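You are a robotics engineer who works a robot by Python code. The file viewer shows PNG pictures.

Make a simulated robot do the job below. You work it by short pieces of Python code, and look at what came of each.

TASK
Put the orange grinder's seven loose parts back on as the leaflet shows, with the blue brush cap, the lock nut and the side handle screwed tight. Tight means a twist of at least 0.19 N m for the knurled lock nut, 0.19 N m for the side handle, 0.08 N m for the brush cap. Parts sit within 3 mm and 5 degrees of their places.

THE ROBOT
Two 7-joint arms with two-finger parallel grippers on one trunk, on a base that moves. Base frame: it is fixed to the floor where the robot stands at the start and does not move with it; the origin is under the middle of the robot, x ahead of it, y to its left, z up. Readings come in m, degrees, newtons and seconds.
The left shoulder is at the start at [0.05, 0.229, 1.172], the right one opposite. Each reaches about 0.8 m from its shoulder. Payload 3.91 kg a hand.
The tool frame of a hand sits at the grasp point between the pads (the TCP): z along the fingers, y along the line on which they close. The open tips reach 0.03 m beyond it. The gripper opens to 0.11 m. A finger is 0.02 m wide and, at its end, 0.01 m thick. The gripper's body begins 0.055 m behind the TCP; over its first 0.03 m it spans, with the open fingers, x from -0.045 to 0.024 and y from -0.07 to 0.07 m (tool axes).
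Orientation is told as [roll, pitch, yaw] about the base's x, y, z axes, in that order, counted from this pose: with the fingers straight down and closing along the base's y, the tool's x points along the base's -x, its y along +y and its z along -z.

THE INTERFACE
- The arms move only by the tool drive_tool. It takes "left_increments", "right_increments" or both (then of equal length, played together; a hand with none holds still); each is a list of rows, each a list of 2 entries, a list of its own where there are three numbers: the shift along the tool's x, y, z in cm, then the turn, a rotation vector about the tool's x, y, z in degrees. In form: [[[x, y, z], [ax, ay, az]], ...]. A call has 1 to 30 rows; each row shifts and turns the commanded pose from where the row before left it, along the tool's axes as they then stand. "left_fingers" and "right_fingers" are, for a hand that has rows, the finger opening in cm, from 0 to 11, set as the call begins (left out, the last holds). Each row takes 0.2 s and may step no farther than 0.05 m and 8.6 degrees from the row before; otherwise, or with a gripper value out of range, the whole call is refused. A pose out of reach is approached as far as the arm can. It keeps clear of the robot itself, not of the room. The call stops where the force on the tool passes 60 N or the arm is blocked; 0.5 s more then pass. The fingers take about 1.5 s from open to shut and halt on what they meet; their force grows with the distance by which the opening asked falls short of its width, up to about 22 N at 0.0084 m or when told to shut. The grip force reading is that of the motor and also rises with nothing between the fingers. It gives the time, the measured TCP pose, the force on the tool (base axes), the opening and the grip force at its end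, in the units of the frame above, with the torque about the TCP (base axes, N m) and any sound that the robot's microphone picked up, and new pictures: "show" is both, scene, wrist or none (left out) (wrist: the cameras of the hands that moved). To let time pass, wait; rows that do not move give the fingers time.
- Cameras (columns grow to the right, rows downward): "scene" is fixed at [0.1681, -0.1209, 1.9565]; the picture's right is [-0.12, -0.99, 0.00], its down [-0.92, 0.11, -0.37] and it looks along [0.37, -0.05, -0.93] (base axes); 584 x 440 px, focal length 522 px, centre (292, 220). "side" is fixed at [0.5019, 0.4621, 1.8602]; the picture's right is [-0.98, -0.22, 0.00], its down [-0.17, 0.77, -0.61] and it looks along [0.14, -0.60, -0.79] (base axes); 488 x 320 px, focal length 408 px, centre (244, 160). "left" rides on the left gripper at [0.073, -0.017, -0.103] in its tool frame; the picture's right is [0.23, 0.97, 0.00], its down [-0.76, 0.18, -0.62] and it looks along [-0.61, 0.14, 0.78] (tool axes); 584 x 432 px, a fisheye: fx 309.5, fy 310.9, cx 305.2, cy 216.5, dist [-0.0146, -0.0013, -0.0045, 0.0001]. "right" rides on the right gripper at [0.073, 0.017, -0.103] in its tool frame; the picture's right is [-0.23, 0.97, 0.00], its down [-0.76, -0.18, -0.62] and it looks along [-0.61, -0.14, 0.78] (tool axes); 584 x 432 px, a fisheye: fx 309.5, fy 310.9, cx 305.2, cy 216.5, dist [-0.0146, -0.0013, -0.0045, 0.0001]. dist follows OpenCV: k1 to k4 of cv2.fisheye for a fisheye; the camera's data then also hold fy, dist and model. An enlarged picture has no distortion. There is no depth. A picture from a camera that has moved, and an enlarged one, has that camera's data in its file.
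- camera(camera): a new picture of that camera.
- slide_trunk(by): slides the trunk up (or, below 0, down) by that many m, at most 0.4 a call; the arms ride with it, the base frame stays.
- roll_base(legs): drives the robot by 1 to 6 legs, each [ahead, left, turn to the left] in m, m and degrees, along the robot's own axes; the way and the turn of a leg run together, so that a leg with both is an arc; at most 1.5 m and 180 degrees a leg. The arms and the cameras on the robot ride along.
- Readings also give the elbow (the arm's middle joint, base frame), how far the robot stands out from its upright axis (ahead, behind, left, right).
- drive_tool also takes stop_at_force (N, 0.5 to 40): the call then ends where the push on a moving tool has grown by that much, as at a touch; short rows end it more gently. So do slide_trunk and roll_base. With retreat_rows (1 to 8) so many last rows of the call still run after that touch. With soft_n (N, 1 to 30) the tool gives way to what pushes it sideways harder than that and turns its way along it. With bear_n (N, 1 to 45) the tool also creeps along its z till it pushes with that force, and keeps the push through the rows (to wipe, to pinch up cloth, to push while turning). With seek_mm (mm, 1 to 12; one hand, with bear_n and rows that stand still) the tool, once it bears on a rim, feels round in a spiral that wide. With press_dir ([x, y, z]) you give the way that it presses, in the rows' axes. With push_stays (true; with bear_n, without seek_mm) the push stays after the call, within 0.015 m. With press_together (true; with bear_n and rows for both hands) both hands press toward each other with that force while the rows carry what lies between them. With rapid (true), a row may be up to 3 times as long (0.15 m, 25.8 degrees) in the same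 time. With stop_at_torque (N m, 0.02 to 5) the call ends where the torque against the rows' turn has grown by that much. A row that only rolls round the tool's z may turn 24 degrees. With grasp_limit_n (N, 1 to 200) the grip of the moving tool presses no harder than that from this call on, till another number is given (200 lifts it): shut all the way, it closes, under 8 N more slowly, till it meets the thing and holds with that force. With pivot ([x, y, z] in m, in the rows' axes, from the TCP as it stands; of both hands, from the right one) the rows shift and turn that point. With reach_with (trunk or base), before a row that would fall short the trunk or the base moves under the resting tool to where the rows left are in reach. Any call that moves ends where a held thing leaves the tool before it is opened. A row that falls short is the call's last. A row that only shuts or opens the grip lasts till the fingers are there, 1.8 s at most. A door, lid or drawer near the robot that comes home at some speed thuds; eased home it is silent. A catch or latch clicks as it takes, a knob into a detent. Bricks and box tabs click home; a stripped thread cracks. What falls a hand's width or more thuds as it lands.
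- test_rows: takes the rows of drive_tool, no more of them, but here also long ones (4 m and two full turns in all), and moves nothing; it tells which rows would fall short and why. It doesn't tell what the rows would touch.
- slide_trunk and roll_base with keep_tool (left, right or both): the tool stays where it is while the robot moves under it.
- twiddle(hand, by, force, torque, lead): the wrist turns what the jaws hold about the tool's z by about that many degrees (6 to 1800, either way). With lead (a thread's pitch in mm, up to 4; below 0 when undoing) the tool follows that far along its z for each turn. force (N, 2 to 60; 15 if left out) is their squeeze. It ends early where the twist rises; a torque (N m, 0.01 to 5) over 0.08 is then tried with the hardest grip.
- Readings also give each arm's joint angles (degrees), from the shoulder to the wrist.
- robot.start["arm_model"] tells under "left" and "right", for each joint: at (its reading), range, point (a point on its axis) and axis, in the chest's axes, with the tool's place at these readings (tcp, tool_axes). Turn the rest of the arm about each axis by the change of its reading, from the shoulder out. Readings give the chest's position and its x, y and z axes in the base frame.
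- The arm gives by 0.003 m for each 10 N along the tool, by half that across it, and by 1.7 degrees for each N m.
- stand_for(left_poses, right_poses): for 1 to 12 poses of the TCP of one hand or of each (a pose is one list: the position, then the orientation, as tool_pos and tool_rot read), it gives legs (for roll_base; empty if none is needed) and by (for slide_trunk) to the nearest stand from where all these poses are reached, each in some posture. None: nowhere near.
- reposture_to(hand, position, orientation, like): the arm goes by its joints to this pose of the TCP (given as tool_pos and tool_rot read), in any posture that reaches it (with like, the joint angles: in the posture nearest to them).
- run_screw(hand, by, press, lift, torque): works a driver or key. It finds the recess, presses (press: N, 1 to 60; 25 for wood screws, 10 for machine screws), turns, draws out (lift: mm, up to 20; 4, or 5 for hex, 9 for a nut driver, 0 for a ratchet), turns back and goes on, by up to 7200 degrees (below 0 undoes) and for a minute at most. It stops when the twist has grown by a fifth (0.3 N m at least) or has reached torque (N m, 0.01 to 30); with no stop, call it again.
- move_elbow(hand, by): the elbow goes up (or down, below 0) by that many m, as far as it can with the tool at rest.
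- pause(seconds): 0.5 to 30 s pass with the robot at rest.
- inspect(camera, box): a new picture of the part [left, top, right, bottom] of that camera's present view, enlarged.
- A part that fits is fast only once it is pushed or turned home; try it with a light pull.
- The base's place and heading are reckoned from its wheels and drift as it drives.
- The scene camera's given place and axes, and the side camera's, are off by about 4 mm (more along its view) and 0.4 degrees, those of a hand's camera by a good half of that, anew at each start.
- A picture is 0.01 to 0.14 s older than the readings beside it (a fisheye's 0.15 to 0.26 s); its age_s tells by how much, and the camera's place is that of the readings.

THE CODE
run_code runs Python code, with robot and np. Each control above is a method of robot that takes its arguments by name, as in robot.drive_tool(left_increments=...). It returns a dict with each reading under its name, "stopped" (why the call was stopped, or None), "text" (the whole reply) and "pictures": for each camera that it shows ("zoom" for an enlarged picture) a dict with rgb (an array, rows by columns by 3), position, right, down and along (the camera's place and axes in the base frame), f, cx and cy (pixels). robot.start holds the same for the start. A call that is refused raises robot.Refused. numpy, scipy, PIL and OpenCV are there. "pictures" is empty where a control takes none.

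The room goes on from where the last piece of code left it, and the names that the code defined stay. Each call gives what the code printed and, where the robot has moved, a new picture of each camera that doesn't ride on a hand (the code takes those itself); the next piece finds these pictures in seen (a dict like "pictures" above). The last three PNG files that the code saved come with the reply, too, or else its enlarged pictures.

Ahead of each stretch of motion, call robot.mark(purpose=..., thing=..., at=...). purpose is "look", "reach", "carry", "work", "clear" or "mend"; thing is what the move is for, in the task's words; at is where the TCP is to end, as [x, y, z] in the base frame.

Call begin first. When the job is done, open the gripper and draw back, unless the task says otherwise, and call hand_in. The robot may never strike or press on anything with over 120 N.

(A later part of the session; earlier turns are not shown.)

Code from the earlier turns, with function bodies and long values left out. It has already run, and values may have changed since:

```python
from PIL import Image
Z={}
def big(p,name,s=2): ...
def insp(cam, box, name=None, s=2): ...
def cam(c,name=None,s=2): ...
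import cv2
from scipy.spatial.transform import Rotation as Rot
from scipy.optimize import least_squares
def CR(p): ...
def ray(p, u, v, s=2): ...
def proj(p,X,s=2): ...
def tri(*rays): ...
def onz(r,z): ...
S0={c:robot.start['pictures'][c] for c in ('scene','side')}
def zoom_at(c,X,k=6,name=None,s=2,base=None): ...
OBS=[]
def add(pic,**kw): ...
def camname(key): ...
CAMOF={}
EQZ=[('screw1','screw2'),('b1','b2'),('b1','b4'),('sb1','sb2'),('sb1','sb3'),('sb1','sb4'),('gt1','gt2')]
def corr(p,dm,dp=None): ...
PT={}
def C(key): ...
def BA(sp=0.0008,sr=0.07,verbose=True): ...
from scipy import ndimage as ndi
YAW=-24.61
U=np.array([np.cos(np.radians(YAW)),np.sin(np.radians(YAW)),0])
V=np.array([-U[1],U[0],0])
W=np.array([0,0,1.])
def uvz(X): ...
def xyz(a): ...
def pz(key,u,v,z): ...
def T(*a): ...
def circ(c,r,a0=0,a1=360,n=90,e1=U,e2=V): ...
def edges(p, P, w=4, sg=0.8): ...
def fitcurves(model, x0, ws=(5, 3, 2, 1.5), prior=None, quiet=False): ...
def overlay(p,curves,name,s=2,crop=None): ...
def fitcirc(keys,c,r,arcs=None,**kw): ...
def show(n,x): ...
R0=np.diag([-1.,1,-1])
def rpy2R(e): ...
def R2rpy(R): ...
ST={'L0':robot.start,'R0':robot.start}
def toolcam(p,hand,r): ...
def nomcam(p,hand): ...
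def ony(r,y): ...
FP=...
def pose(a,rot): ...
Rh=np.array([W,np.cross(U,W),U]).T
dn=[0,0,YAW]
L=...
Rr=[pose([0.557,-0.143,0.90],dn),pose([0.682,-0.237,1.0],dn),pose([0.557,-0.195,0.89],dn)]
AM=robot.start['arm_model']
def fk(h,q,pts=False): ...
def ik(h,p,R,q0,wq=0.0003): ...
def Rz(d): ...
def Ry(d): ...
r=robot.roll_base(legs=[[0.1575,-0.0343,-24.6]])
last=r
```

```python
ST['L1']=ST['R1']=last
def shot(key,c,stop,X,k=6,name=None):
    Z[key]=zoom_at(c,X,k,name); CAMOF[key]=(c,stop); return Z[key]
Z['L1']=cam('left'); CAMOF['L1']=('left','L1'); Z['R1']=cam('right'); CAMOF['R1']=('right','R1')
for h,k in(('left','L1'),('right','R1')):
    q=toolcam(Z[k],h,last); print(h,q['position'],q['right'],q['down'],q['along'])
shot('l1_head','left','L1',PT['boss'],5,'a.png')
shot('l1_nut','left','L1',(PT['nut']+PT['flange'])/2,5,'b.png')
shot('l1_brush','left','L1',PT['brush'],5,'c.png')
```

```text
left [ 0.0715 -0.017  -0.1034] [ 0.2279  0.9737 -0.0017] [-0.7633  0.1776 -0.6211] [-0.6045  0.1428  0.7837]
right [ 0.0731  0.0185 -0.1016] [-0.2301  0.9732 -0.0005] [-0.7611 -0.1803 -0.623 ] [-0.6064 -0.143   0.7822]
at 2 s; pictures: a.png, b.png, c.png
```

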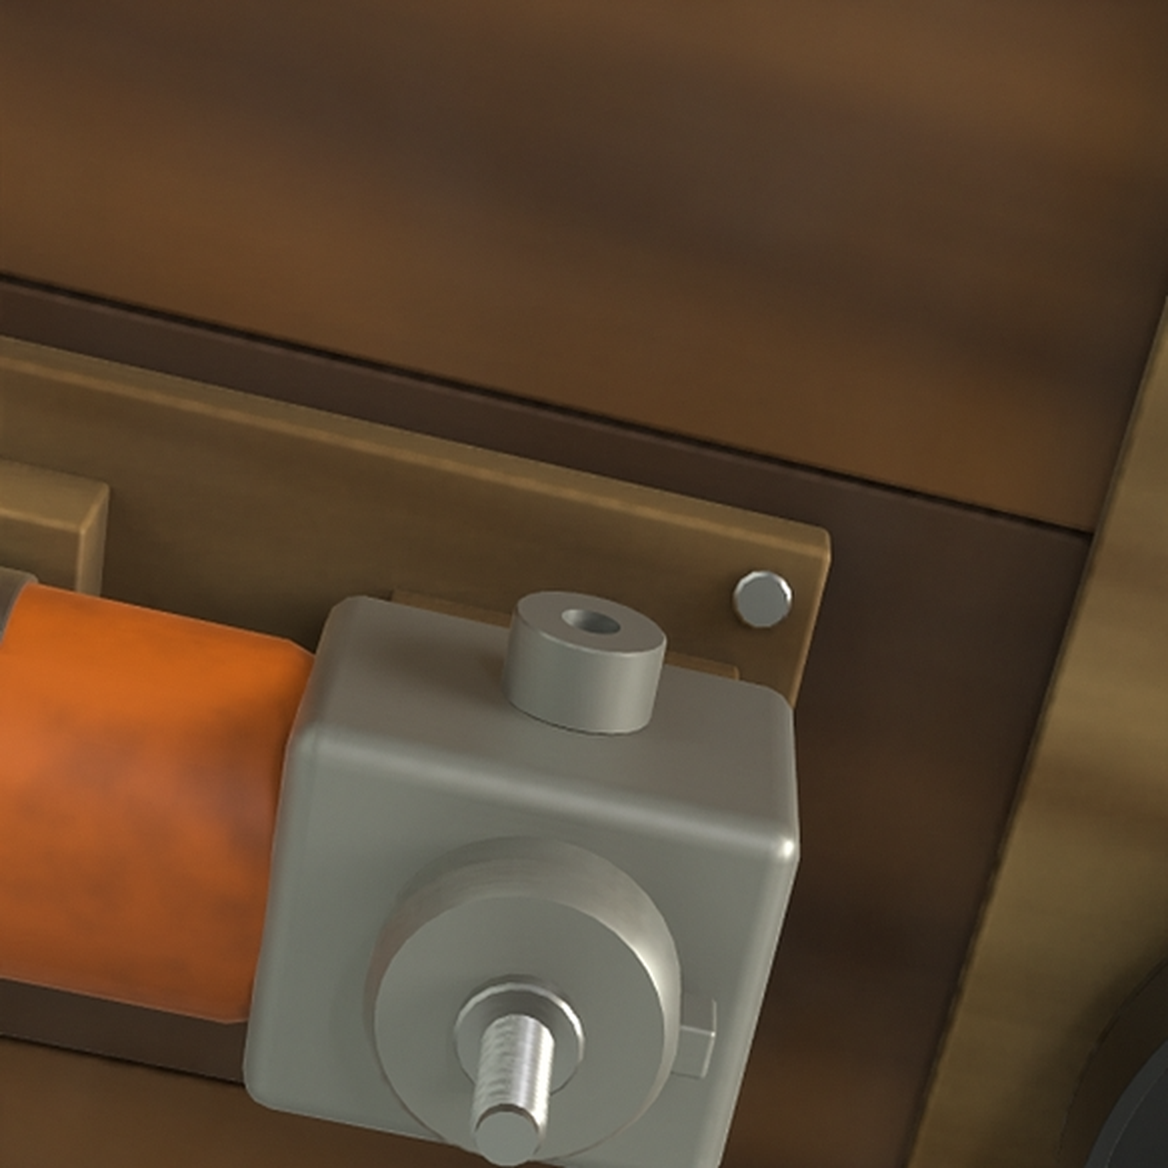

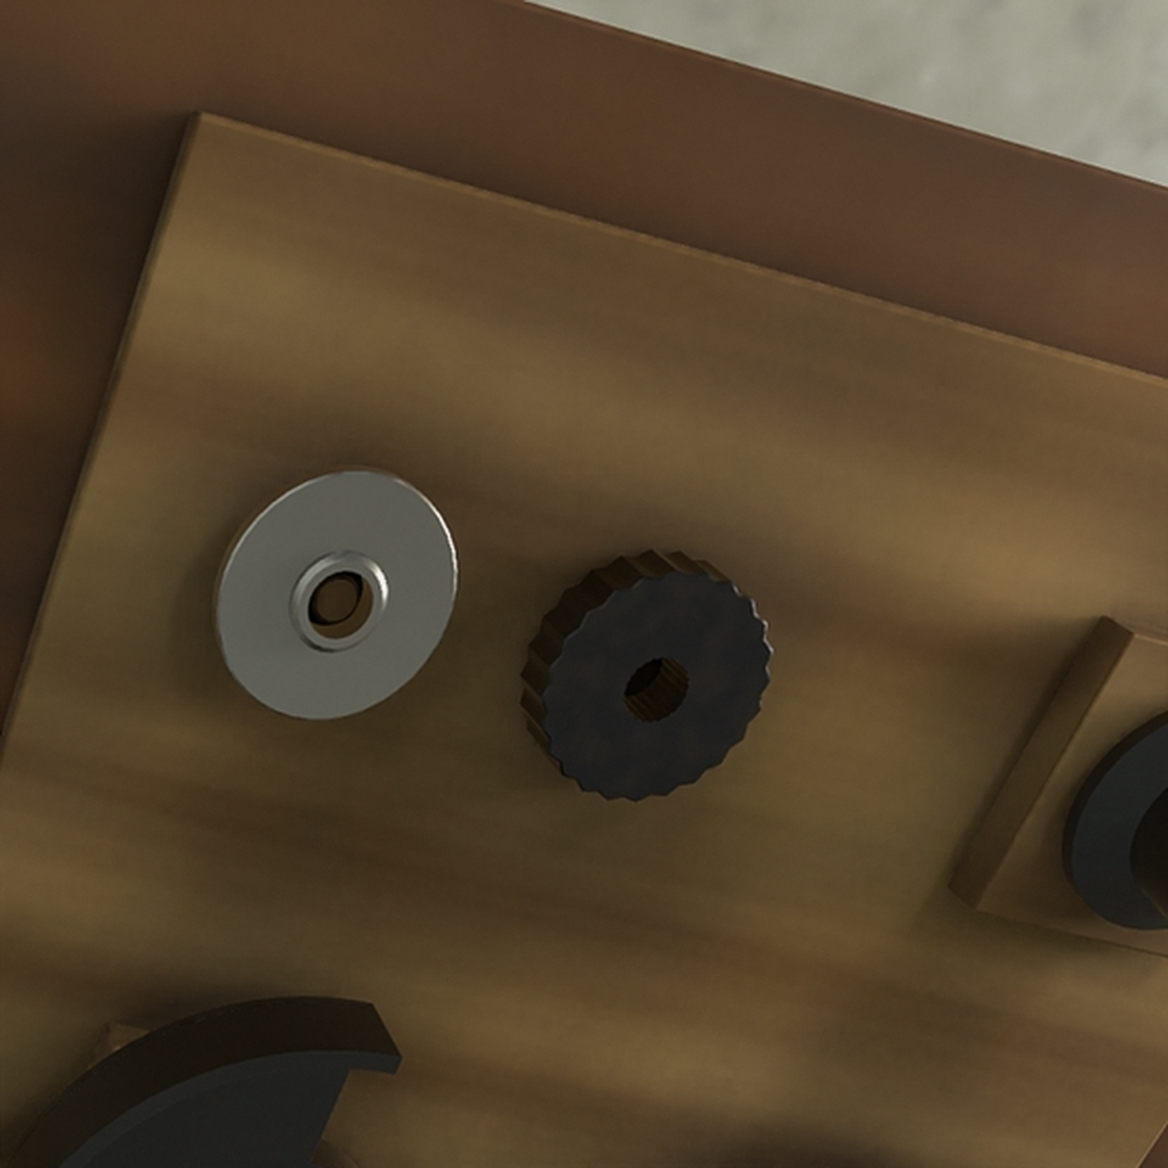

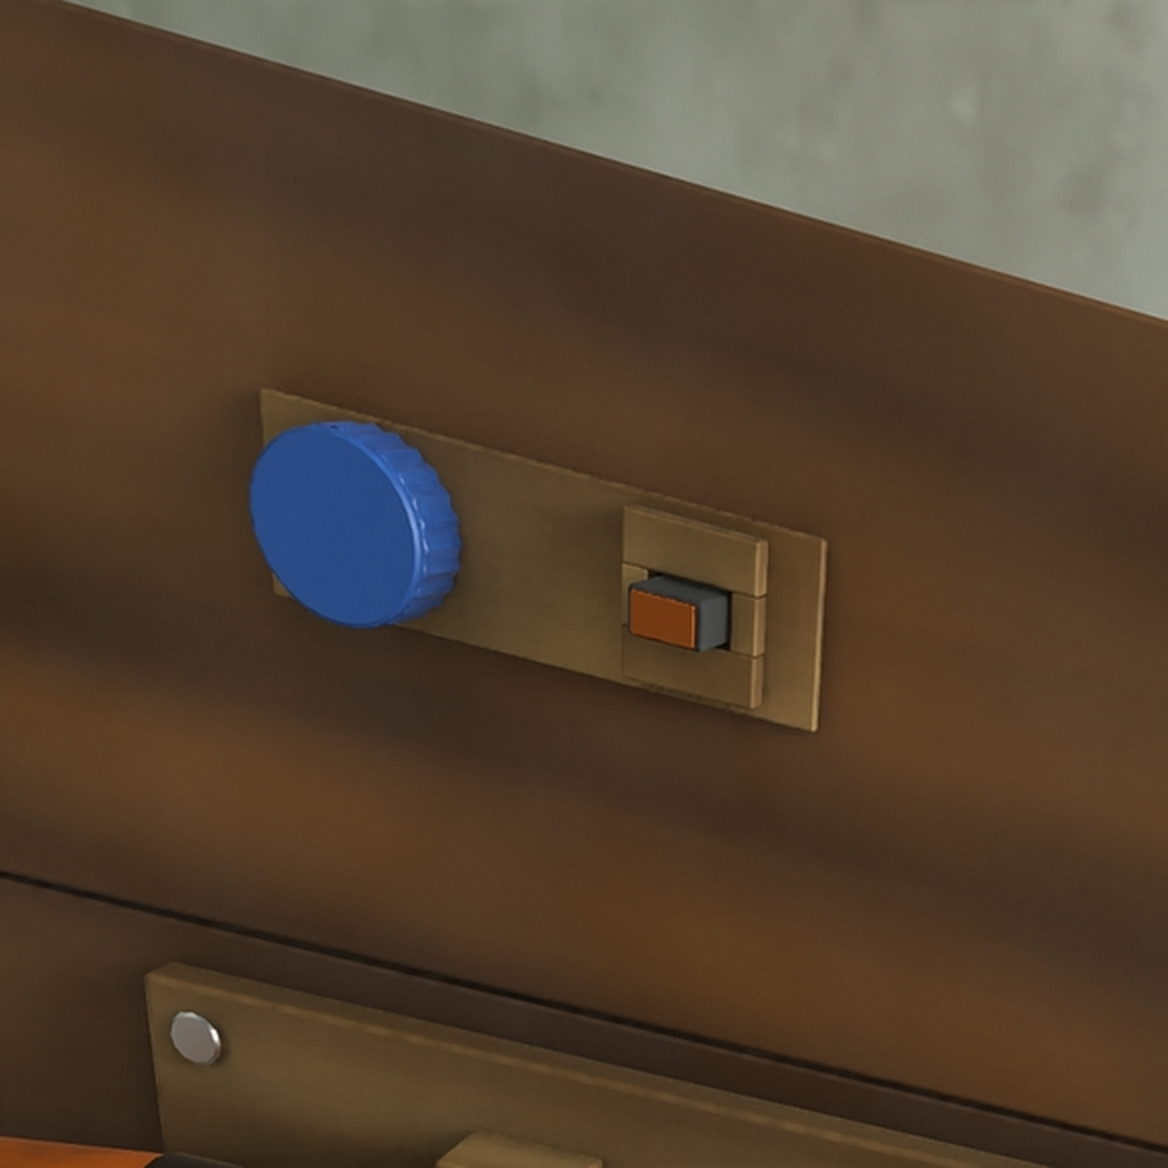

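```python
big(Z['R1'],'a.png'); 
shot('r1_brush','right','R1',(PT['cap']+PT['hold'])/2,4,'b.png')
shot('c_lh','scene',None,np.array(last['left_tool_pos']),5,'c.png')
```

```text
at 2 s; pictures: a.png, b.png, c.png
```

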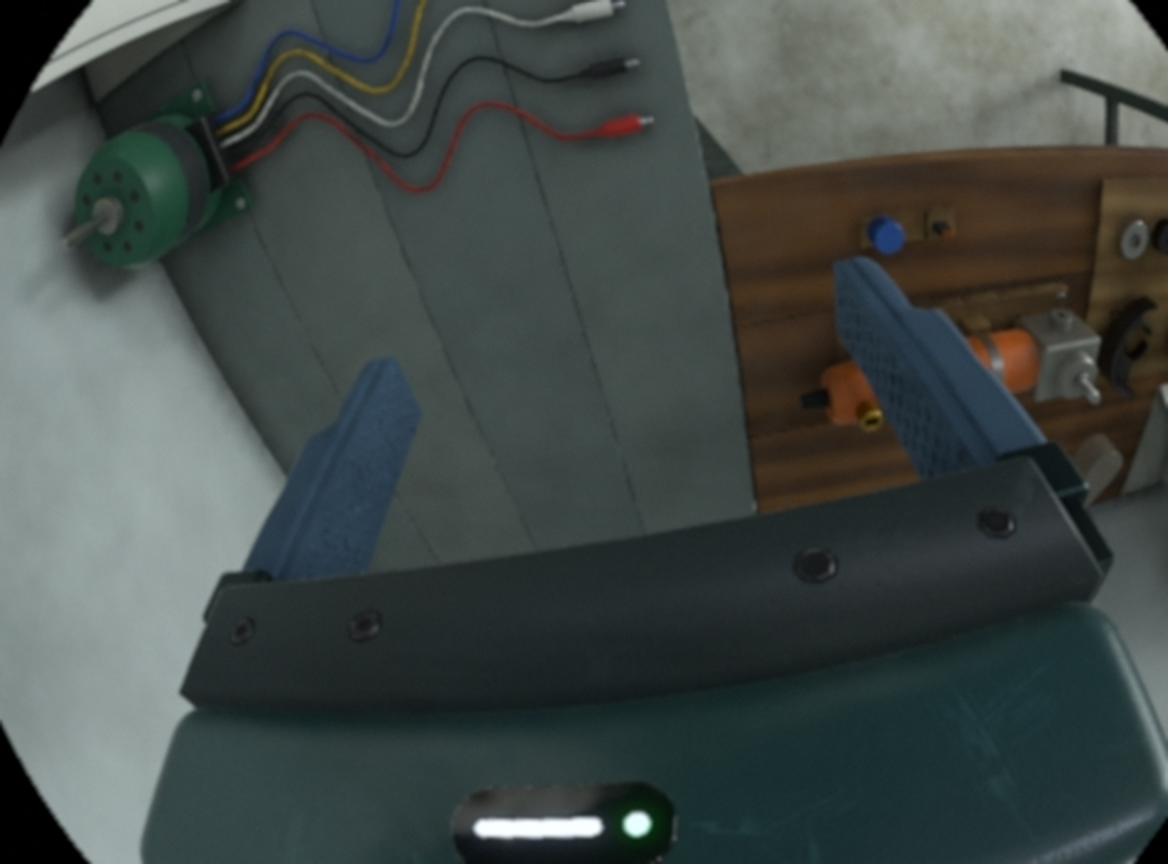

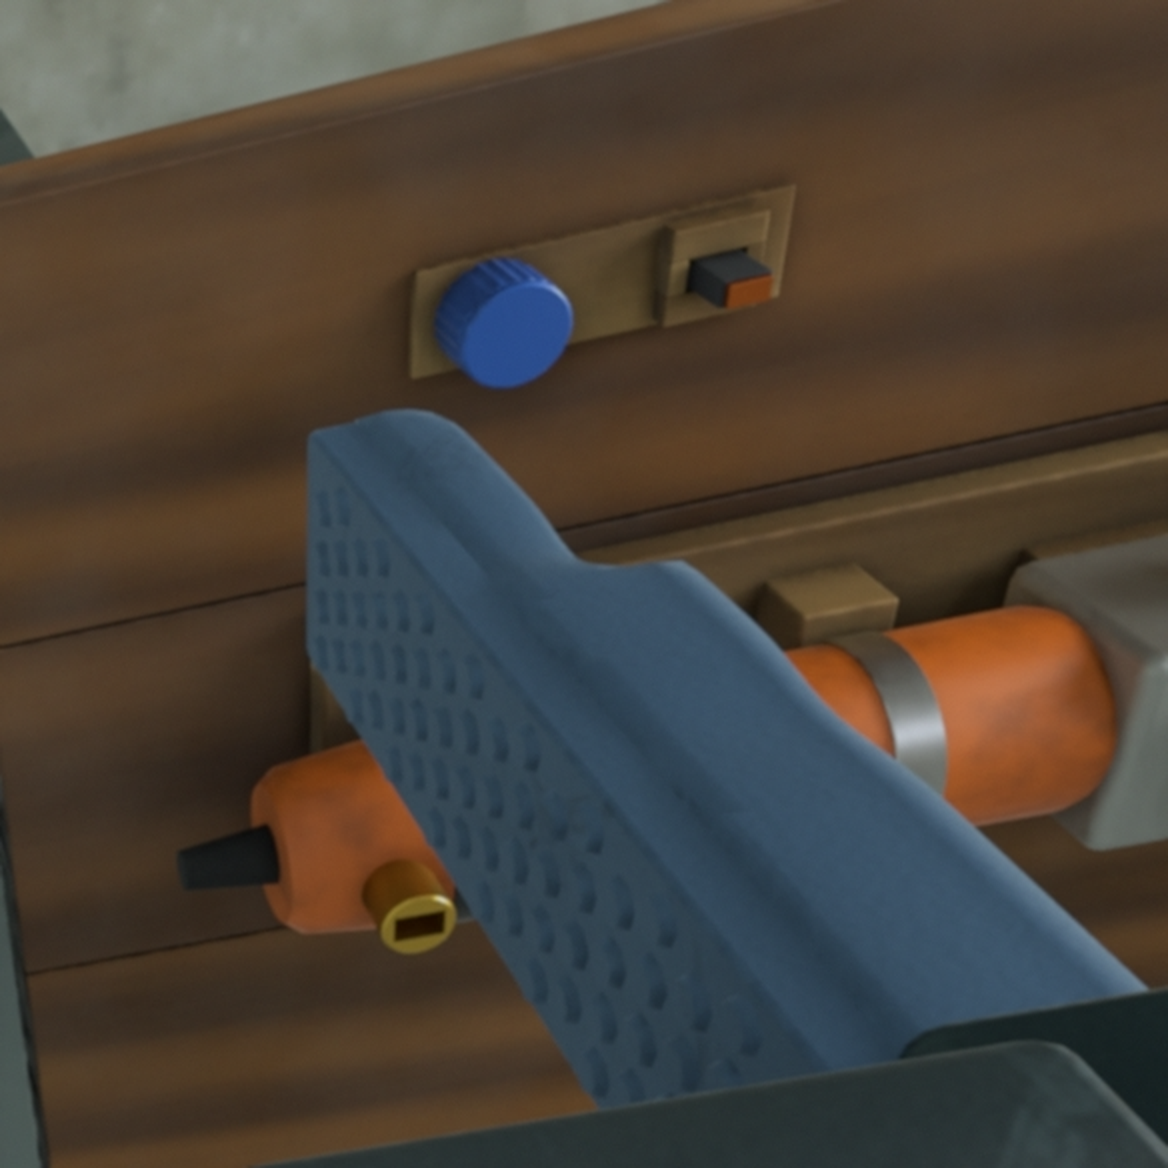

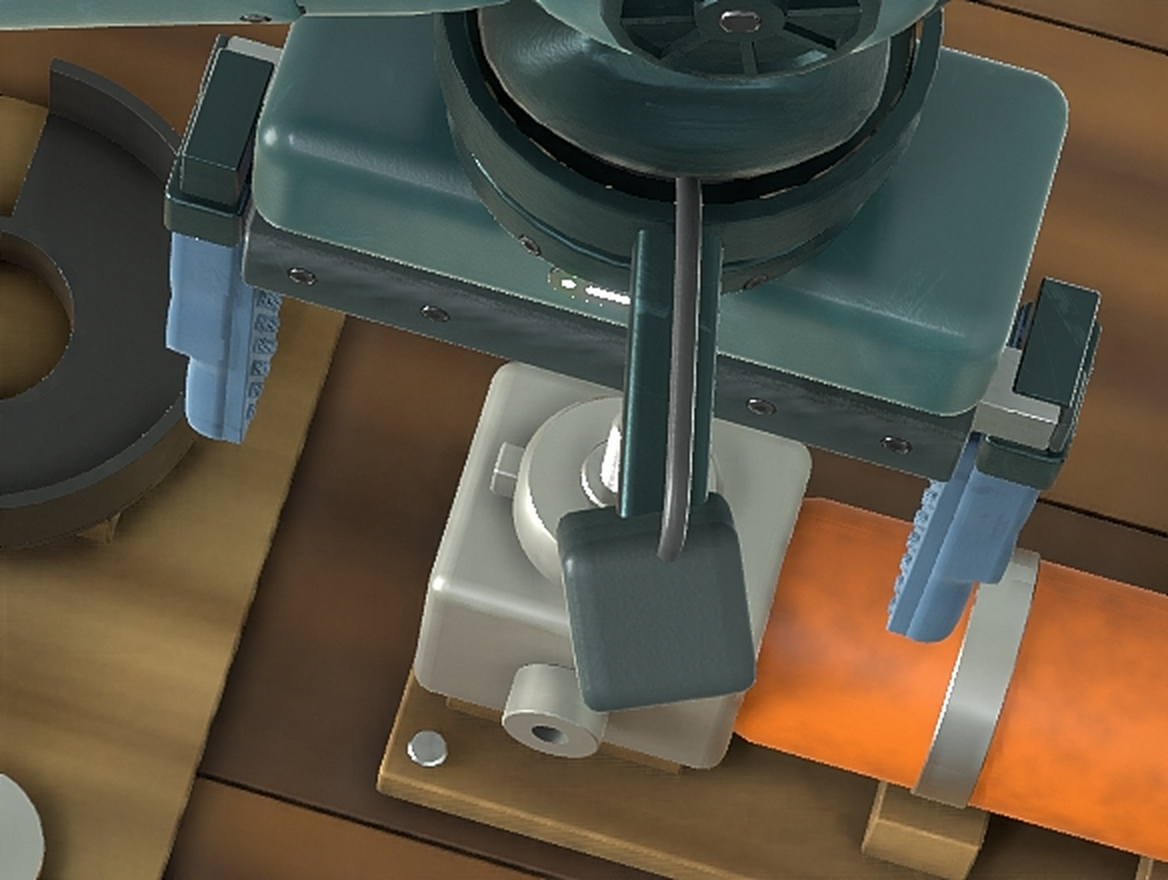

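```python
import time
add('l1_head',boss=(590,622),screw1=(764,601),spin=(507,1139))
add('l1_nut',nut=(656.5,689),flange=(340,605),b3=(201,112),hb1=(1133,635),hb4=(975,908),gt2=(401,1057))
add('l1_brush',brush=(662,617),cap=(332,526),sb1=(814,731),sb2=(823,541),sb3=(260,390),sb4=(275,594),screw2=(193,1037))
add('r1_brush',brush=(749,292),cap=(515,335),hold=(419,925),sb2=(795,186),sb3=(416,272),sb4=(412,379))
FO=[] # (picture, side y, side x, opening, u, v)
for k,(h,s,pts) in FP.items():
    FO.append((k,s,1,0.11,*pts[0])); FO.append((k,s,-1,0.11,*pts[1]))
FO+= [('c_lh',1,1,0.11,241,444),('c_lh',-1,1,0.11,887,629)]
STAND={'L0':0,'R0':0,'L1':1,'R1':1}; FSTOP={'c_lh':'L1'}
def rv(a): return cv2.Rodrigues(np.asarray(a,float))[0]
def lg(R): return Rot.from_matrix(R).as_rotvec()
NOM={h:(nomcam({},h)['position'],CR(nomcam({},h))) for h in('left','right')}
def hand_of(s): return 'left' if s[0]=='L' else 'right'
def meas(s):
    h=hand_of(s); r=ST[s]; out=[(np.array(r[h+'_tool_pos']),rpy2R(r[h+'_tool_rot']))]
    ks=[k for k in CAMOF if CAMOF[k]==(h,s)]
    if ks:
        p=Z[ks[0]]; R=CR(p)@NOM[h][1].T; out.append((np.array(p['position'])-R@NOM[h][0],R))
    return out
SOL={}; POSE={}
def setcam(p,o,R):
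    q=dict(p); q['position']=o; q['right'],q['down'],q['along']=R.T; q['R']=R; return q
_CR=CR
def CR(p):
    if 'R' in p and np.allclose(p['R'][:,0],p['right']): return p['R']
    return _CR(p)
def campose(k,S,P):
    c,s=CAMOF[k]; m=S[c]
    if s is None: o,R=FIX[c]
    else:
        t,Rt=P[s]; o=t+Rt@NOM[c][0]; R=Rt@NOM[c][1]
    return o+R@m[:3],R@rv(m[3:])
FIX={c:(np.array(S0[c]['position']),_CR(S0[c])) for c in S0}
def C(k): return setcam(Z[k],*campose(k,SOL,POSE))
def pj(p,o,R,X):
    if p.get('model')=='fisheye': return proj(setcam(p,o,R),X)
    c=(X-o)@R; return 2*(np.array([p['cx'],p['cy']])+p['f']*c[:,:2]/c[:,2:])
REL=[] # (stop a, stop b, commanded shift, commanded turn) in a's tool axes
def BA(verbose=False,show_stops=None):
    t0=time.time(); views={}
    for n,k,u,v in OBS: views.setdefault(n,set()).add(CAMOF[k])
    names=[n for n in views if len(views[n])>1]; obs=[o for o in OBS if o[0] in names]
    stops=list(STAND); M={s:meas(s) for s in stops}; stands=sorted(set(STAND.values())-{0})
    blocks=[(c,6) for c in('scene','side','left','right')]+[(s,6) for s in stops]+[('d%d'%i,3) for i in stands]+[('fing',2)]+[('p_'+n,3) for n in names]
    for n in names:
        if 'p_'+n not in SOL: SOL['p_'+n]=tri(*[ray(Z[k],u,v) for m,k,u,v in obs if m==n])[0]
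    x0=np.concatenate([SOL.get(b,np.zeros(n)) for b,n in blocks]); off=np.cumsum([0]+[n for b,n in blocks])
    un=lambda x:{b:x[off[i]:off[i+1]] for i,(b,n) in enumerate(blocks)}
    keys=sorted({o[1] for o in obs}); byk={k:([names.index(o[0]) for o in obs if o[1]==k],np.array([o[2:] for o in obs if o[1]==k],float)) for k in keys}
    poses=lambda S:{s:(M[s][0][0]+S[s][:3],rv(S[s][3:])@M[s][0][1]) for s in stops}
    sk=lambda A:np.array([A[2,1]-A[1,2],A[0,2]-A[2,0],A[1,0]-A[0,1]])/2
    def f(x,det=False):
        S=un(x); P=poses(S); X=x[-3*len(names):].reshape(-1,3); r=[]; D=[]
        for k in keys:
            o,R=campose(k,S,P); i,uv=byk[k]; e=pj(Z[k],o,R,X[i])-uv
            sig=np.hypot(1.0,0.00008*2*Z[k]['f']/np.linalg.norm(X[i]-o,axis=1)); e=e/sig[:,None]; r.append(e.ravel())
            if det: D+=[(k,names[j],a) for j,a in zip(i,e)]
        for k,sy,sx,w,u,v in FO:
            o,R=campose(k,S,P); t,Rt=P[FSTOP.get(k,CAMOF[k][1])]
            Xf=t+Rt@np.array([sx*(0.01+S['fing'][0]),sy*(w/2+0.0008+S['fing'][1]),0.03])
            e=(pj(Z[k],o,R,Xf[None])[0]-(u,v))/np.hypot(1.5,0.00012*2*Z[k]['f']/np.linalg.norm(Xf-o)); r.append(e)
            if det: D.append((k,'finger',e))
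        for c in('scene','side','left','right'):
            a,b=(0.003,0.3) if c in FIX else (0.0018,0.18)
            r+=[S[c][:3]/np.array([a,a,a*1.5]),S[c][3:]/np.radians(b)]
        for s in stops:
            t,Rt=P[s]
            if STAND[s]:
                d=S['d%d'%STAND[s]]; Rd=rv([0,0,d[2]]); c0=np.array([0.145,-0.065,0]); t=Rd@(t-c0)+c0+[d[0],d[1],0]; Rt=Rd@Rt
            for (mp,mR) in M[s]: r+=[(t-mp)/0.0009,sk(Rt@mR.T)/np.radians(0.1)]
        for a,b,dp,dR in REL:
            r+=[(P[b][0]-P[a][0]-P[a][1]@dp)/(0.0004+0.002*np.linalg.norm(dp)),sk(P[b][1]@(P[a][1]@dR).T)/np.radians(0.1)]
        for i in stands: r.append(S['d%d'%i]/np.array([0.004,0.004,0.008]))
        r.append(S['fing']/np.array([0.0005,0.0008]))
        r.append([(X[names.index(a),2]-X[names.index(b),2])/0.0002 for a,b in EQZ if a in names and b in names])
        return D if det else np.concatenate(r)
    sol=least_squares(f,x0,x_scale=0.001,loss='soft_l1',f_scale=2.0,max_nfev=15,ftol=1e-5)
    S=un(sol.x); SOL.update(S); POSE.update(poses(S)); PT.update({n:S['p_'+n] for n in names})
    sd=un(np.sqrt(np.diag(np.linalg.inv(sol.jac.T@sol.jac))))
    for c in('scene','side','left','right'): print(c,(S[c][:3]*1000).round(2),np.degrees(S[c][3:]).round(2),'sd',(sd[c][:3]*1000).round(2))
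    print('fing',S['fing']*1000,'drift',[S['d%d'%i]*1000 for i in stands])
    for s in (show_stops or stops[-4:]): print(s,(uvz(POSE[s][0])*1000).round(2),R2rpy(POSE[s][1]).round(2),'vs reading',(uvz(S[s][:3])*1000).round(1))
    if verbose:
        for n in names: print(n,(uvz(PT[n])*1000).round(2),(sd['p_'+n]*1000).round(1))
    for k,n,e in f(sol.x,True):
        if np.abs(e).max()>2.5: print('res',k,n,e.round(1))
    d=PT['screw1']-PT['screw2']+PT['spin']-PT['hold']
    print('cost',round(sol.cost,1),'yaw',np.degrees(np.arctan2(d[1],d[0]))-90,'t',round(time.time()-t0,1))
EQZ.append(('b1','b3'))
BA(True)
```

```text
scene [-0.54  3.53 -3.15] [ 0.06 -0.07 -0.03] sd [1.58 1.67 1.79]
side [0.79 1.08 0.16] [-0.05 -0.05  0.1 ] sd [1.88 1.73 2.33]
left [-0.5  -0.21 -0.43] [ 0.14 -0.05  0.06] sd [0.27 0.29 0.67]
right [-1.41 -1.52 -0.05] [0.   0.13 0.18] sd [0.34 0.33 0.67]
fing [-0.1796  0.2569] drift [array([-1.2401,  0.0186,  0.377 ])]
L0 [ 389.02  156.13 1190.38] [-0.17  0.03  0.02] vs reading [ 2.2  0.1 -0.5]
R0 [ 413.58 -246.35 1208.55] [-0.02 -0.03 -0.07] vs reading [ 1.7 -0.7 -0.9]
L1 [ 575.9   -21.08 1191.33] [ -0.05   0.08 -24.85] vs reading [2.  0.3 2. ]
R1 [ 430.   -396.66 1209.64] [  0.06   0.01 -24.84] vs reading [0.5 1.4 0.3]
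hold [ 682.67 -239.35  940.95] [1.1 1.  1.1]
screw2 [ 643.86 -231.31  864.35] [1.1 1.1 1.3]
cap [ 557.54 -197.52  872.21] [1.  0.9 1.2]
brush [ 557.67 -145.19  876.62] [1.  0.9 1.2]
sb1 [ 571.6  -125.16  852.47] [1.  0.9 1.3]
sb2 [ 544.02 -125.28  852.43] [1.  0.8 1.3]
sb3 [ 544.13 -215.13  852.37] [1.  0.9 1.3]
sb4 [ 571.91 -215.28  852.45] [1.  1.  1.3]
spin [682.69 -25.07 973.69] [1.1 0.8 1.1]
boss [640.72 -25.03 898.85] [1.1 0.8 1.2]
screw1 [643.92   1.12 864.31] [1.2 0.8 1.3]
b2 [777.89  50.28 856.03] [1.4 0.9 1.3]
wheel [713.04 237.27 883.29] [1.5 0.9 1.3]
handle [587.63 255.5  960.87] [1.2 0.9 1.1]
b1 [777.71 300.02 855.95] [1.7 1.  1.3]
nut [589.11 154.45 870.89] [1.2 0.8 1.2]
b4 [528.62 300.42 855.9 ] [1.2 1.  1.3]
hb1 [563.24 231.3  868.11] [1.2 0.9 1.2]
hb4 [612.37 230.76 868.85] [1.3 0.9 1.3]
flange [587.81  95.18 872.89] [1.1 0.8 1.3]
b3 [527.66  50.89 855.99] [1.  0.8 1.3]
gt1 [771.69 129.98 892.97] [1.5 0.9 1.2]
gt2 [654.11 129.93 892.95] [1.2 0.8 1.2]
gg1 [719.28 155.52 872.07] [1.4 0.9 1.3]
gg2 [706.22 155.68 871.78] [1.4 0.9 1.3]
res s_brush cap [2.7 0.3]
cost 73.2 yaw -24.62043538268189 t 1.6
at 2 s; pictures: none, as the robot has not moved
```

```python
from scipy.special import comb
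EST={'left':POSE['L1'],'right':POSE['R1']}
def DN(extra=0): return rpy2R([0,0,YAW+extra])
def bez(P,n=400):
    P=np.array(P,float); k=len(P)-1; t=np.linspace(0,1,n)[:,None]
    return sum(comb(k,i)*t**i*(1-t)**(k-i)*P[i] for i in range(k+1))
def prof(n):
    if n<=2: return np.arange(1,n+1)/n
    m=max(1,min(3,n//3)); w=np.array([min(1,(i+.6)/m if i<m else 1,(n-i-.4)/m if n-i<=m else 1) for i in range(n)])
    return np.cumsum(w)/w.sum()
def plan(h,p1,R1=None,via=(),n=None,step=0.04,rspan=(0,1),start=None,Rfun=None):
    p0,Ra=start or EST[h]; R1=Ra if R1 is None else R1
    c=bez([p0,*via,p1]); s=np.r_[0,np.cumsum(np.linalg.norm(np.diff(c,axis=0),axis=1))]+np.linspace(0,1e-9,len(c)); w=lg(Ra.T@R1)
    def mk(n):
        out=[]
        for f in prof(n):
            g=np.clip((f-rspan[0])/(rspan[1]-rspan[0]),0,1)
            out.append((np.array([np.interp(f*s[-1],s,c[:,i]) for i in range(3)]),Rfun(g) if Rfun else Ra@rv(w*g)))
        return out
    if n: return mk(n)
    for n in range(1,90):
        ps=mk(n); rw=np.array(torows((p0,Ra),ps))
        if np.linalg.norm(rw[:,0],axis=1).max()<=step*100 and np.linalg.norm(rw[:,1],axis=1).max()<=8.2: return ps
def torows(st,ps):
    p,R=st; out=[]
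    for q,S in ps:
        out.append([[round(float(x),4) for x in R.T@(q-p)*100],[round(float(x),4) for x in np.degrees(lg(R.T@S))]]); p,R=q,S
    return out
def brief(r,hs=('left','right')):
    print('t',r.get('time_s'),'stopped:',r['stopped'])
    for h in hs: print(h,'uvz',(uvz(r[h+'_tool_pos'])*1000).round(1),'rot',r[h+'_tool_rot'],'F',uvz(r[h+'_wrist_force']).round(1),'M',uvz(r[h+'_wrist_torque']).round(2),'w',r[h+'_gripper_width'],'gf',r[h+'_grip_force'],'q',r[h+'_joint angles'],'el',uvz(r[h+'_elbow']).round(2))
    known=('time_s','left_','right_','trunk','robot x','stands','chest axes')
    for l in r['text'].split('\n'):
        if not l.startswith(known): print('  |',l)
def go(paths,fingers={},**kw):
    global last
    a={h+'_increments':torows(EST[h],ps) for h,ps in paths.items()}; a.update({h+'_fingers':v for h,v in fingers.items()})
    last=robot.drive_tool(**a,**kw)
    for h,ps in paths.items(): EST[h]=ps[-1]
    brief(last,tuple(paths)); return last
def test(paths): print(robot.test_rows(**{h+'_increments':torows(EST[h],ps) for h,ps in paths.items()})['text'])
def mark(p,t,X): robot.mark(purpose=p,thing=t,at=[round(float(x),4) for x in X])
pb=PT['brush']+[0,0,0.030+0.015]
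pg=xyz([0.7129,0.130-0.057,0.945])
pr=plan('right',pb,DN(),via=[pb+[0,0,0.16]]); pl=plan('left',pg,DN(),via=[pg+[0,0,0.18]],n=len(pr))
print(len(pr)); test({'right':pr,'left':pl})
```

```text
14
right hand would fall short: row 14 (row 14: joint 1, 2 at its end (1 is at the shoulder); short by 0.004 m and 0.0 degrees; another posture of the arm reaches the last pose; with reach_with the robot looks for a place from which the rows are in reach)
at 2 s; pictures: scene, side
```

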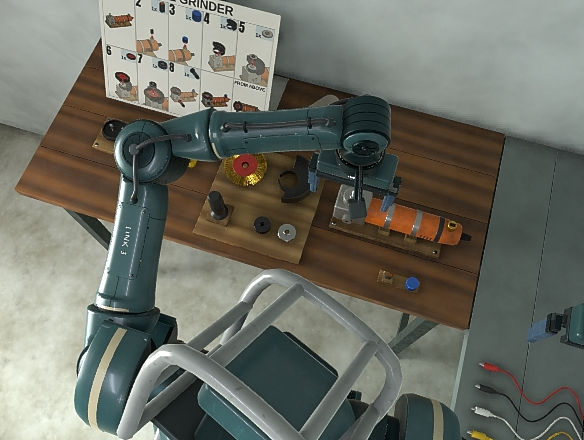

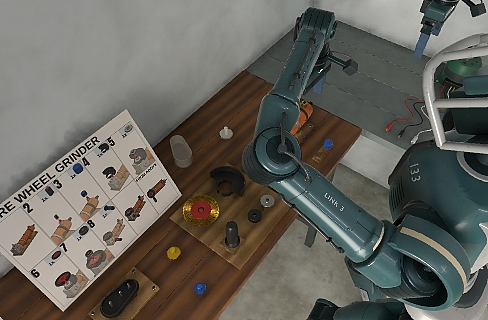

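```python
CH=(np.array([0.1447,-0.0648,1.1725]),Rz(-24.85))
def ikw(h,p,R,q): 
    q,e,el=ik(h,CH[1].T@(p-CH[0]),CH[1].T@R,np.array(q,float)); return q,e,uvz(CH[1]@el+CH[0])
def fkw(h,q):
    t,A,P=fk(h,q,True); return CH[1]@t+CH[0],CH[1]@A,P@CH[1].T+CH[0]
q0=np.array(last['right_joint angles'])
for g in ([85,40,-90,100,85,-85,60],[85,40,90,100,85,-85,60]):
    q,e,el=ikw('right',pb+[0,0,0.04],DN(),g); print(q.round(0),e,el)
q1,e,el=ikw('right',pb+[0,0,0.04],DN(),[80,40,-85,100,80,-90,60])
print(q1)
for f in np.linspace(0,1,11):
    t,A,P=fkw('right',q0+(q1-q0)*f); print(uvz(t).round(3),R2rpy(A).round(0),uvz(P[3]).round(2))
```

```text
[ 88.  43. -92. 115.  88. -88.  72.] 7.603151440512091e-06 [ 0.4478 -0.4247  1.165 ]
[126. -23. 147. 104.  65.  68. 125.] 11.082465697598078 [ 0.4524 -0.1177  1.3288]
[ 80.02    42.4835 -82.3274 115.2894  83.7229 -93.9278  71.8579]
[ 0.429 -0.395  1.209] [  0.   0. -25.] [ 0.18 -0.51  1.29]
[ 0.442 -0.404  1.174] [  5.   0. -30.] [ 0.18 -0.53  1.25]
[ 0.459 -0.402  1.138] [  9.   2. -34.] [ 0.2  -0.54  1.22]
[ 0.478 -0.389  1.103] [ 12.   3. -36.] [ 0.22 -0.54  1.18]
[ 0.497 -0.365  1.072] [ 13.   5. -36.] [ 0.25 -0.54  1.16]
[ 0.516 -0.334  1.044] [ 14.   6. -36.] [ 0.28 -0.53  1.14]
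[ 0.532 -0.296  1.021] [ 13.   7. -35.] [ 0.31 -0.51  1.12]
[ 0.544 -0.256  1.002] [ 11.   7. -33.] [ 0.35 -0.5   1.11]
[ 0.552 -0.216  0.987] [  9.   6. -31.] [ 0.38 -0.48  1.11]
[ 0.556 -0.178  0.974] [  5.   3. -28.] [ 0.42 -0.45  1.12]
[ 0.558 -0.145  0.962] [  0.   0. -25.] [ 0.45 -0.42  1.13]
at 2 s; pictures: none, as the robot has not moved
```

```python
mark('reach','guard',pg)
go({'left':plan('left',pg,DN(),via=[pg+[0,0,0.18]])},{'left':3.0})
p=pb+[0,0,0.035]
mark('reach','carbon brush',p)
last=robot.reposture_to(hand='right',position=[float(x) for x in p+[-0.0012,0,0]],orientation=[0,0,YAW],like=[float(x) for x in q1])
brief(last)
ST['L2']=ST['R2']=last
Z['R2']=cam('right','a.png'); CAMOF['R2']=('right','R2')
shot('r2_brush','right','R2',(PT['brush']+PT['cap'])/2-[0,0,0.01],3,'b.png')
Z['L2']=cam('left','c.png'); CAMOF['L2']=('left','L2')
```

```text
t 4.6 stopped: None
left uvz [711.9  71.8 943.8] rot [0.2, -0.2, -24.6] F [0.2 0.2 0. ] M [-0.04  0.01  0.02] w 0.0293 gf 0.1 q [90.4, 15.9, -98.4, 68.1, 93.3, -82.4, 52.2] el [0.52 0.29 1.17]
  | left joints allow a turn about the tool's z of: [220.0, -120.0]
  | chest position: [0.1443, -0.0655, 1.1733]
t 7.8 stopped: None
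left uvz [711.7  71.8 943.6] rot [0.2, -0.2, -24.6] F [-0.2 -0.5 -0.3] M [0.03 0.03 0.  ] w 0.0293 gf 0.0 q [90.4, 16.0, -98.4, 68.1, 93.3, -82.5, 52.3] el [0.52 0.29 1.17]
right uvz [ 558.  -144.9  957.1] rot [-0.2, -0.2, -24.9] F [-0.  -0.1  0.3] M [ 0.   -0.01 -0.01] w 0.11 gf 0.0 q [81.0, 42.4, -84.4, 115.4, 83.5, -92.5, 72.5] el [ 0.45 -0.43  1.14]
  | chest position: [0.1448, -0.065, 1.1719]
at 8 s; pictures: scene, side, a.png, b.png, c.png
```

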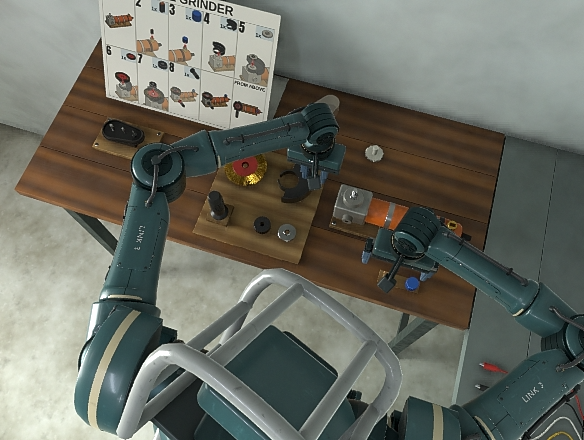

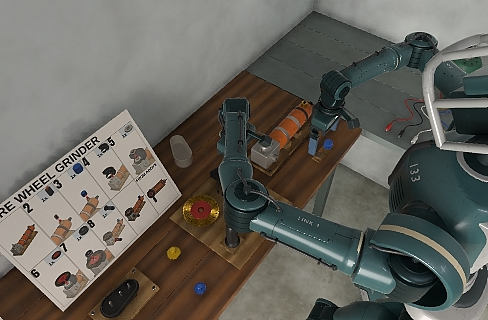

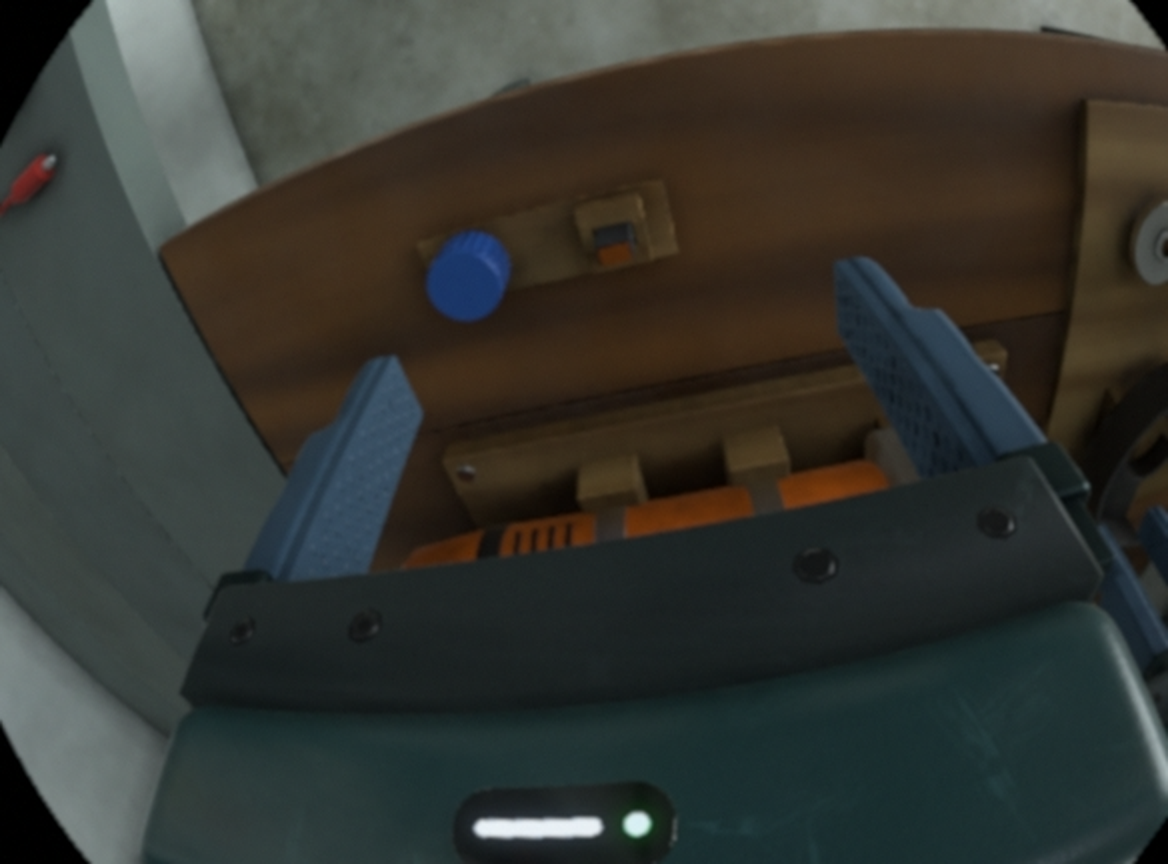

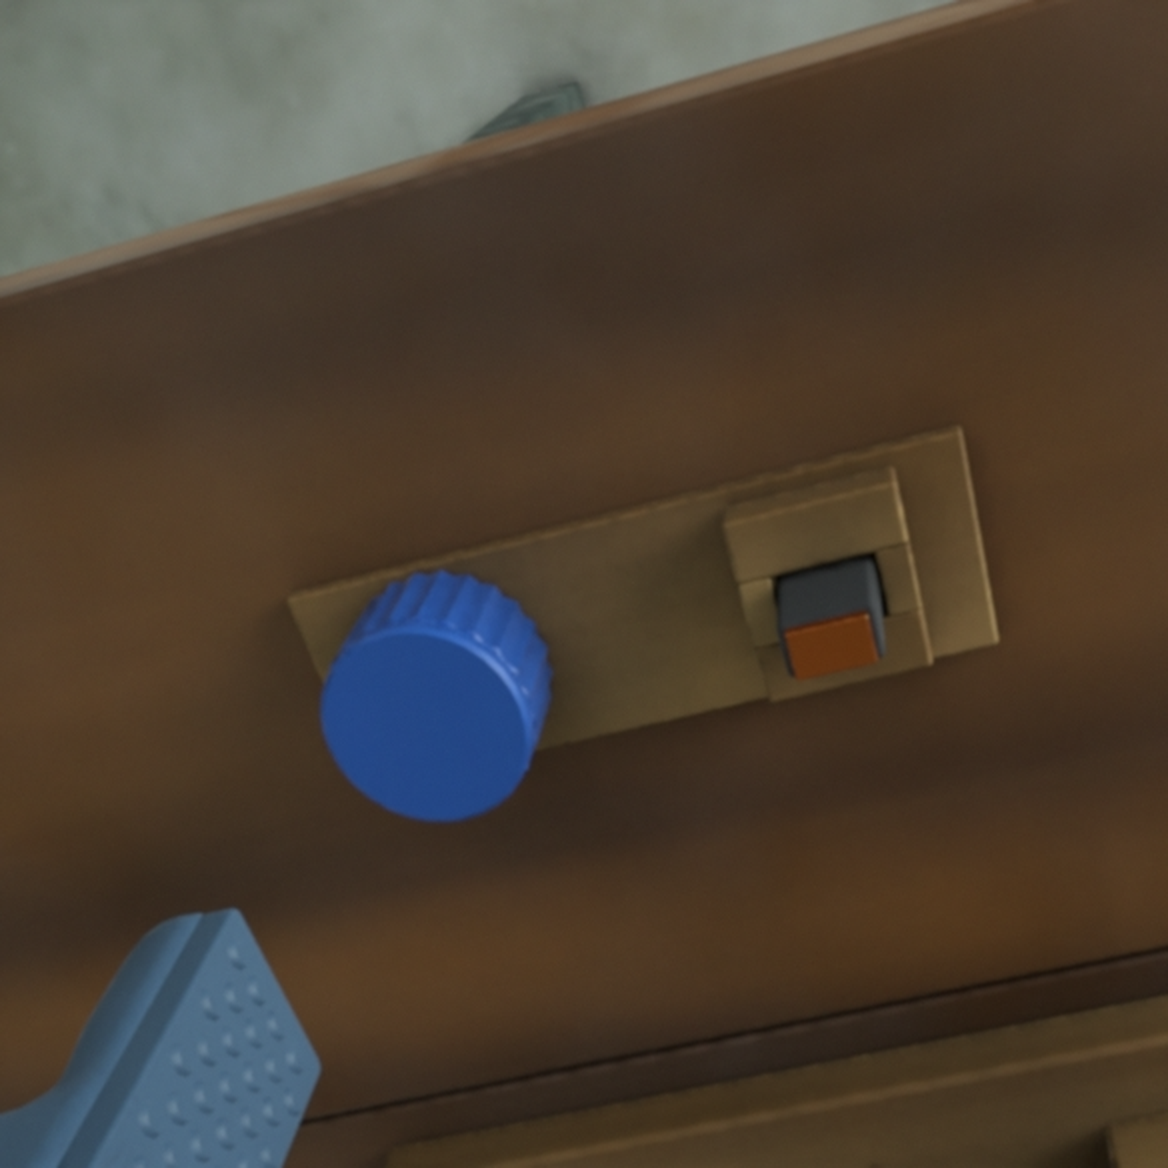

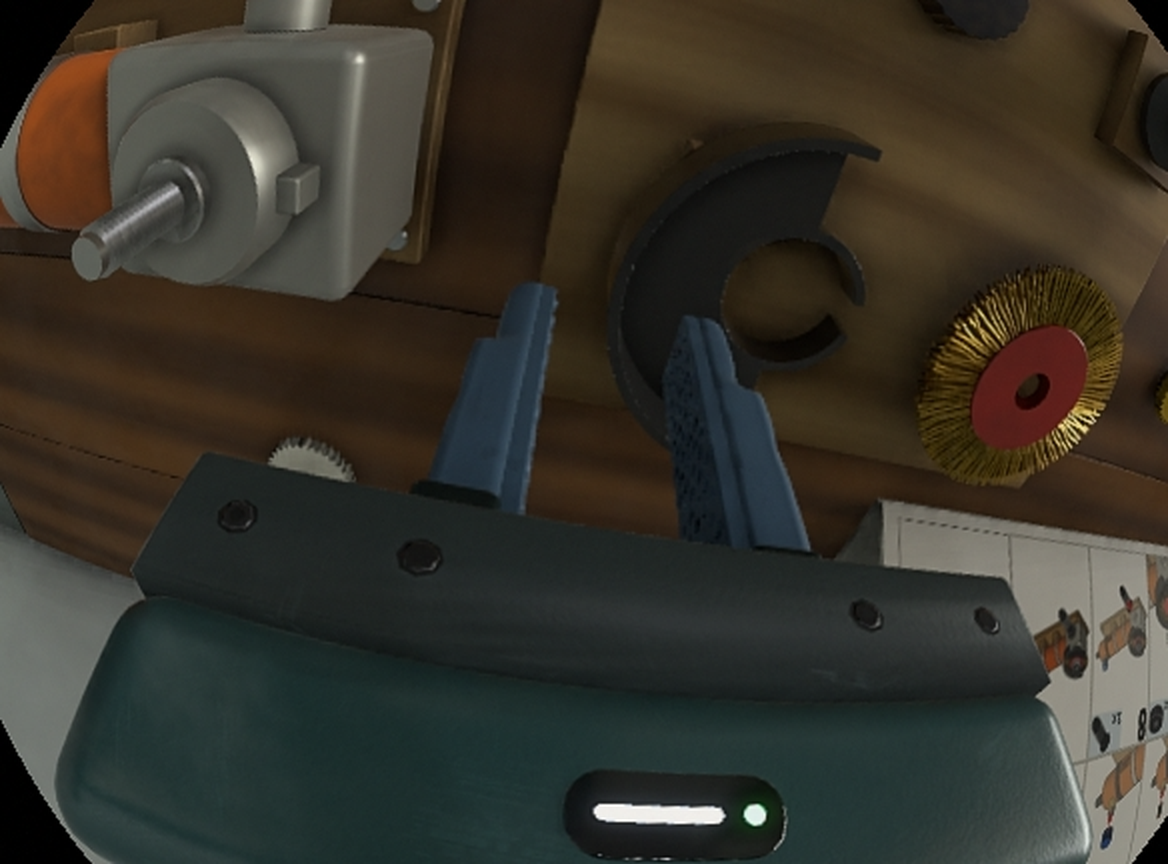

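```python
def seg(a,b,n=20,m=0.1): 
    t=np.linspace(m,1-m,n)[:,None]; return np.asarray(a)*(1-t)+np.asarray(b)*t
def rect(c,a,b,e1=U,e2=V):
    k=[c+e1*a*i+e2*b*j for i,j in[(1,1),(1,-1),(-1,-1),(-1,1)]]; return [seg(k[i],k[(i+1)%4]) for i in range(4)]
def corner(c,su,sv,l=0.008): return [seg(c,c+U*su*l),seg(c,c+V*sv*l)]
TM={'hold':lambda c:rect(c,.00385,.0064),'brush':lambda c:rect(c,.003,.005),'cap':lambda c:[circ(c,.0127)],'spin':lambda c:[circ(c,.0038)],
    'nut':lambda c:[circ(c,.0053)],'flange':lambda c:[circ(c,.00536)],'wheel':lambda c:[circ(c,.00855)],'handle':lambda c:[circ(c,.011)],
    'screw1':lambda c:[circ(c,.0036)],'screw2':lambda c:[circ(c,.0036)],'screw3':lambda c:[circ(c,.0036)],'boss':lambda c:[circ(c,.0043,e1=V,e2=W)],
    'sb1':lambda c:corner(c,-1,-1),'sb2':lambda c:corner(c,1,-1),'sb3':lambda c:corner(c,1,1),'sb4':lambda c:corner(c,-1,1),
    'b1':lambda c:corner(c,-1,-1),'b2':lambda c:corner(c,-1,1),'b3':lambda c:corner(c,1,1),'b4':lambda c:corner(c,1,-1),
    'neck':lambda c:[circ(c,.020)],'collar':lambda c:[circ(c,.02255,110,430)]}
def match(p,n,X,rng=0.002):
    cs=TM[n](X); q=[proj(p,P,1) for P in cs]; t=[np.gradient(a,axis=0) for a in q]; q=np.vstack(q); t=np.vstack(t); t/=np.linalg.norm(t,axis=1)[:,None]
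    im=p['rgb'].astype(float); gx=ndi.gaussian_filter(im,(1,1,0),order=(0,1,0)); gy=ndi.gaussian_filter(im,(1,1,0),order=(1,0,0))
    def sc(D):
        pts=q[None]+D[:,None]; co=[pts[...,1]-.5,pts[...,0]-.5]
        g=sum((ndi.map_coordinates(gx[...,c],co,order=1)*-t[:,1]+ndi.map_coordinates(gy[...,c],co,order=1)*t[:,0])**2 for c in range(3))
        return (g**0.25).mean(1)
    w=max(2,rng*p['f']/((X-p['position'])@p['along'])); d=np.zeros(2)
    for ww,stp in((w,1.0),(1,0.15)):
        a=np.arange(-ww,ww+.01,stp); D=np.stack(np.meshgrid(a,a),-1).reshape(-1,2)+d; s=sc(D); d=D[s.argmax()]
    return d,s.max()
def tile(p,curves,d,label,T=292):
    q=np.vstack([proj(p,P,1) for P in curves])+d; c=(q.min(0)+q.max(0))/2; h=max((q.max(0)-q.min(0)).max()*0.8,16); s=T/(2*h)
    A=np.array([[s,0,(h-c[0]+.5)*s-.5],[0,s,(h-c[1]+.5)*s-.5]]); im=cv2.warpAffine(p['rgb'],A,(T,T),flags=cv2.INTER_CUBIC)
    im=(255*(im/255.)**0.7).astype(np.uint8)
    for P in curves:
        for a in ((proj(p,P,1)+d-c+h)*s-.5)[::3]: cv2.circle(im,tuple(np.round(a*16).astype(int)),12,(0,255,0),-1,cv2.LINE_AA,4)
    cv2.putText(im,label,(3,14),cv2.FONT_HERSHEY_SIMPLEX,.45,(255,255,255),1); return im
def montage(tiles,name,cols=4):
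    T=tiles[0].shape[0]; tiles=tiles+[np.zeros_like(tiles[0])]*(-len(tiles)%cols)
    Image.fromarray(np.vstack([np.hstack(tiles[i:i+cols]) for i in range(0,len(tiles),cols)])).save(name)
def newstop(s,pose=None,stand=1):
    h=hand_of(s); ST[s]=last; Z[s]=cam(h); CAMOF[s]=(h,s); STAND[s]=stand
    if pose is None:
        m=meas(s); pose=((m[0][0]+m[1][0])/2-np.r_[SOL['d1'][:2],0],m[0][1]@rv(lg(m[0][1].T@m[1][1])/2))
    POSE[s]=pose
def survey(s,names,k=6,name='m.png',rng=0.002):
    h=hand_of(s); tiles=[]
    for n in names:
        key=s+'_'+n
        if key not in Z: Z[key]=zoom_at(h,PT[n],3 if n in('neck','collar') else k,base=C(s)); CAMOF[key]=(h,s)
        p=C(key); d,sc=match(p,n,PT[n],rng); uv=(proj(p,PT[n],1)[0]+d)*2
        drop(key); OBS.append((n,key,*uv)); tiles.append(tile(p,TM[n](PT[n]),d,'%s %.1f %.1f s%.1f'%(key,d[0],d[1],sc)))
    montage(tiles,name)
def drop(*keys): OBS[:]=[o for o in OBS if o[1] not in keys]
PT['neck']=fitcirc(['c_head','s_h','l0_head','l1_head'],PT['spin']-[0,0,.0297],0.02)[:3]
G=(PT['gt1']+PT['gt2'])/2; PT['collar']=fitcirc(['c_guard','s_guard','l0_wheel'],[G[0],G[1],0.872],0.0225)[:3]
for n,ks in(('neck',['c_head','s_h','l0_head','l1_head']),('collar',['c_guard','s_guard','l0_wheel'])):
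    for k in ks: OBS.append((n,k,*proj(C(k),PT[n])[0]))
tiles=[]; NEW={}
for i,(n,k,u,v) in enumerate(OBS):
    if n in('hold','nut','flange','wheel','handle','boss','neck','collar'):
        p=C(k); d,sc=match(p,n,PT[n],0.0006); uv=(proj(p,PT[n],1)[0]+d)*2; NEW[i]=(n,k,*uv)
        tiles.append(tile(p,TM[n](PT[n]),d,'%s %s %.1f %.1f'%(k,n,uv[0]-u,uv[1]-v),200))
montage(tiles,'a.png',6)
newstop('R2'); newstop('L2')
PT['screw3']=PT['screw1']+U*0.0776
survey('R2',['brush','cap','sb1','sb2','sb3','screw2','b3'],name='b.png')
survey('L2',['spin','neck','collar','wheel','screw3','b2'],name='c.png')
```

```text
n 326 med 0.26
   n 236 med 0.27
at 8 s; pictures: a.png, b.png, c.png
```

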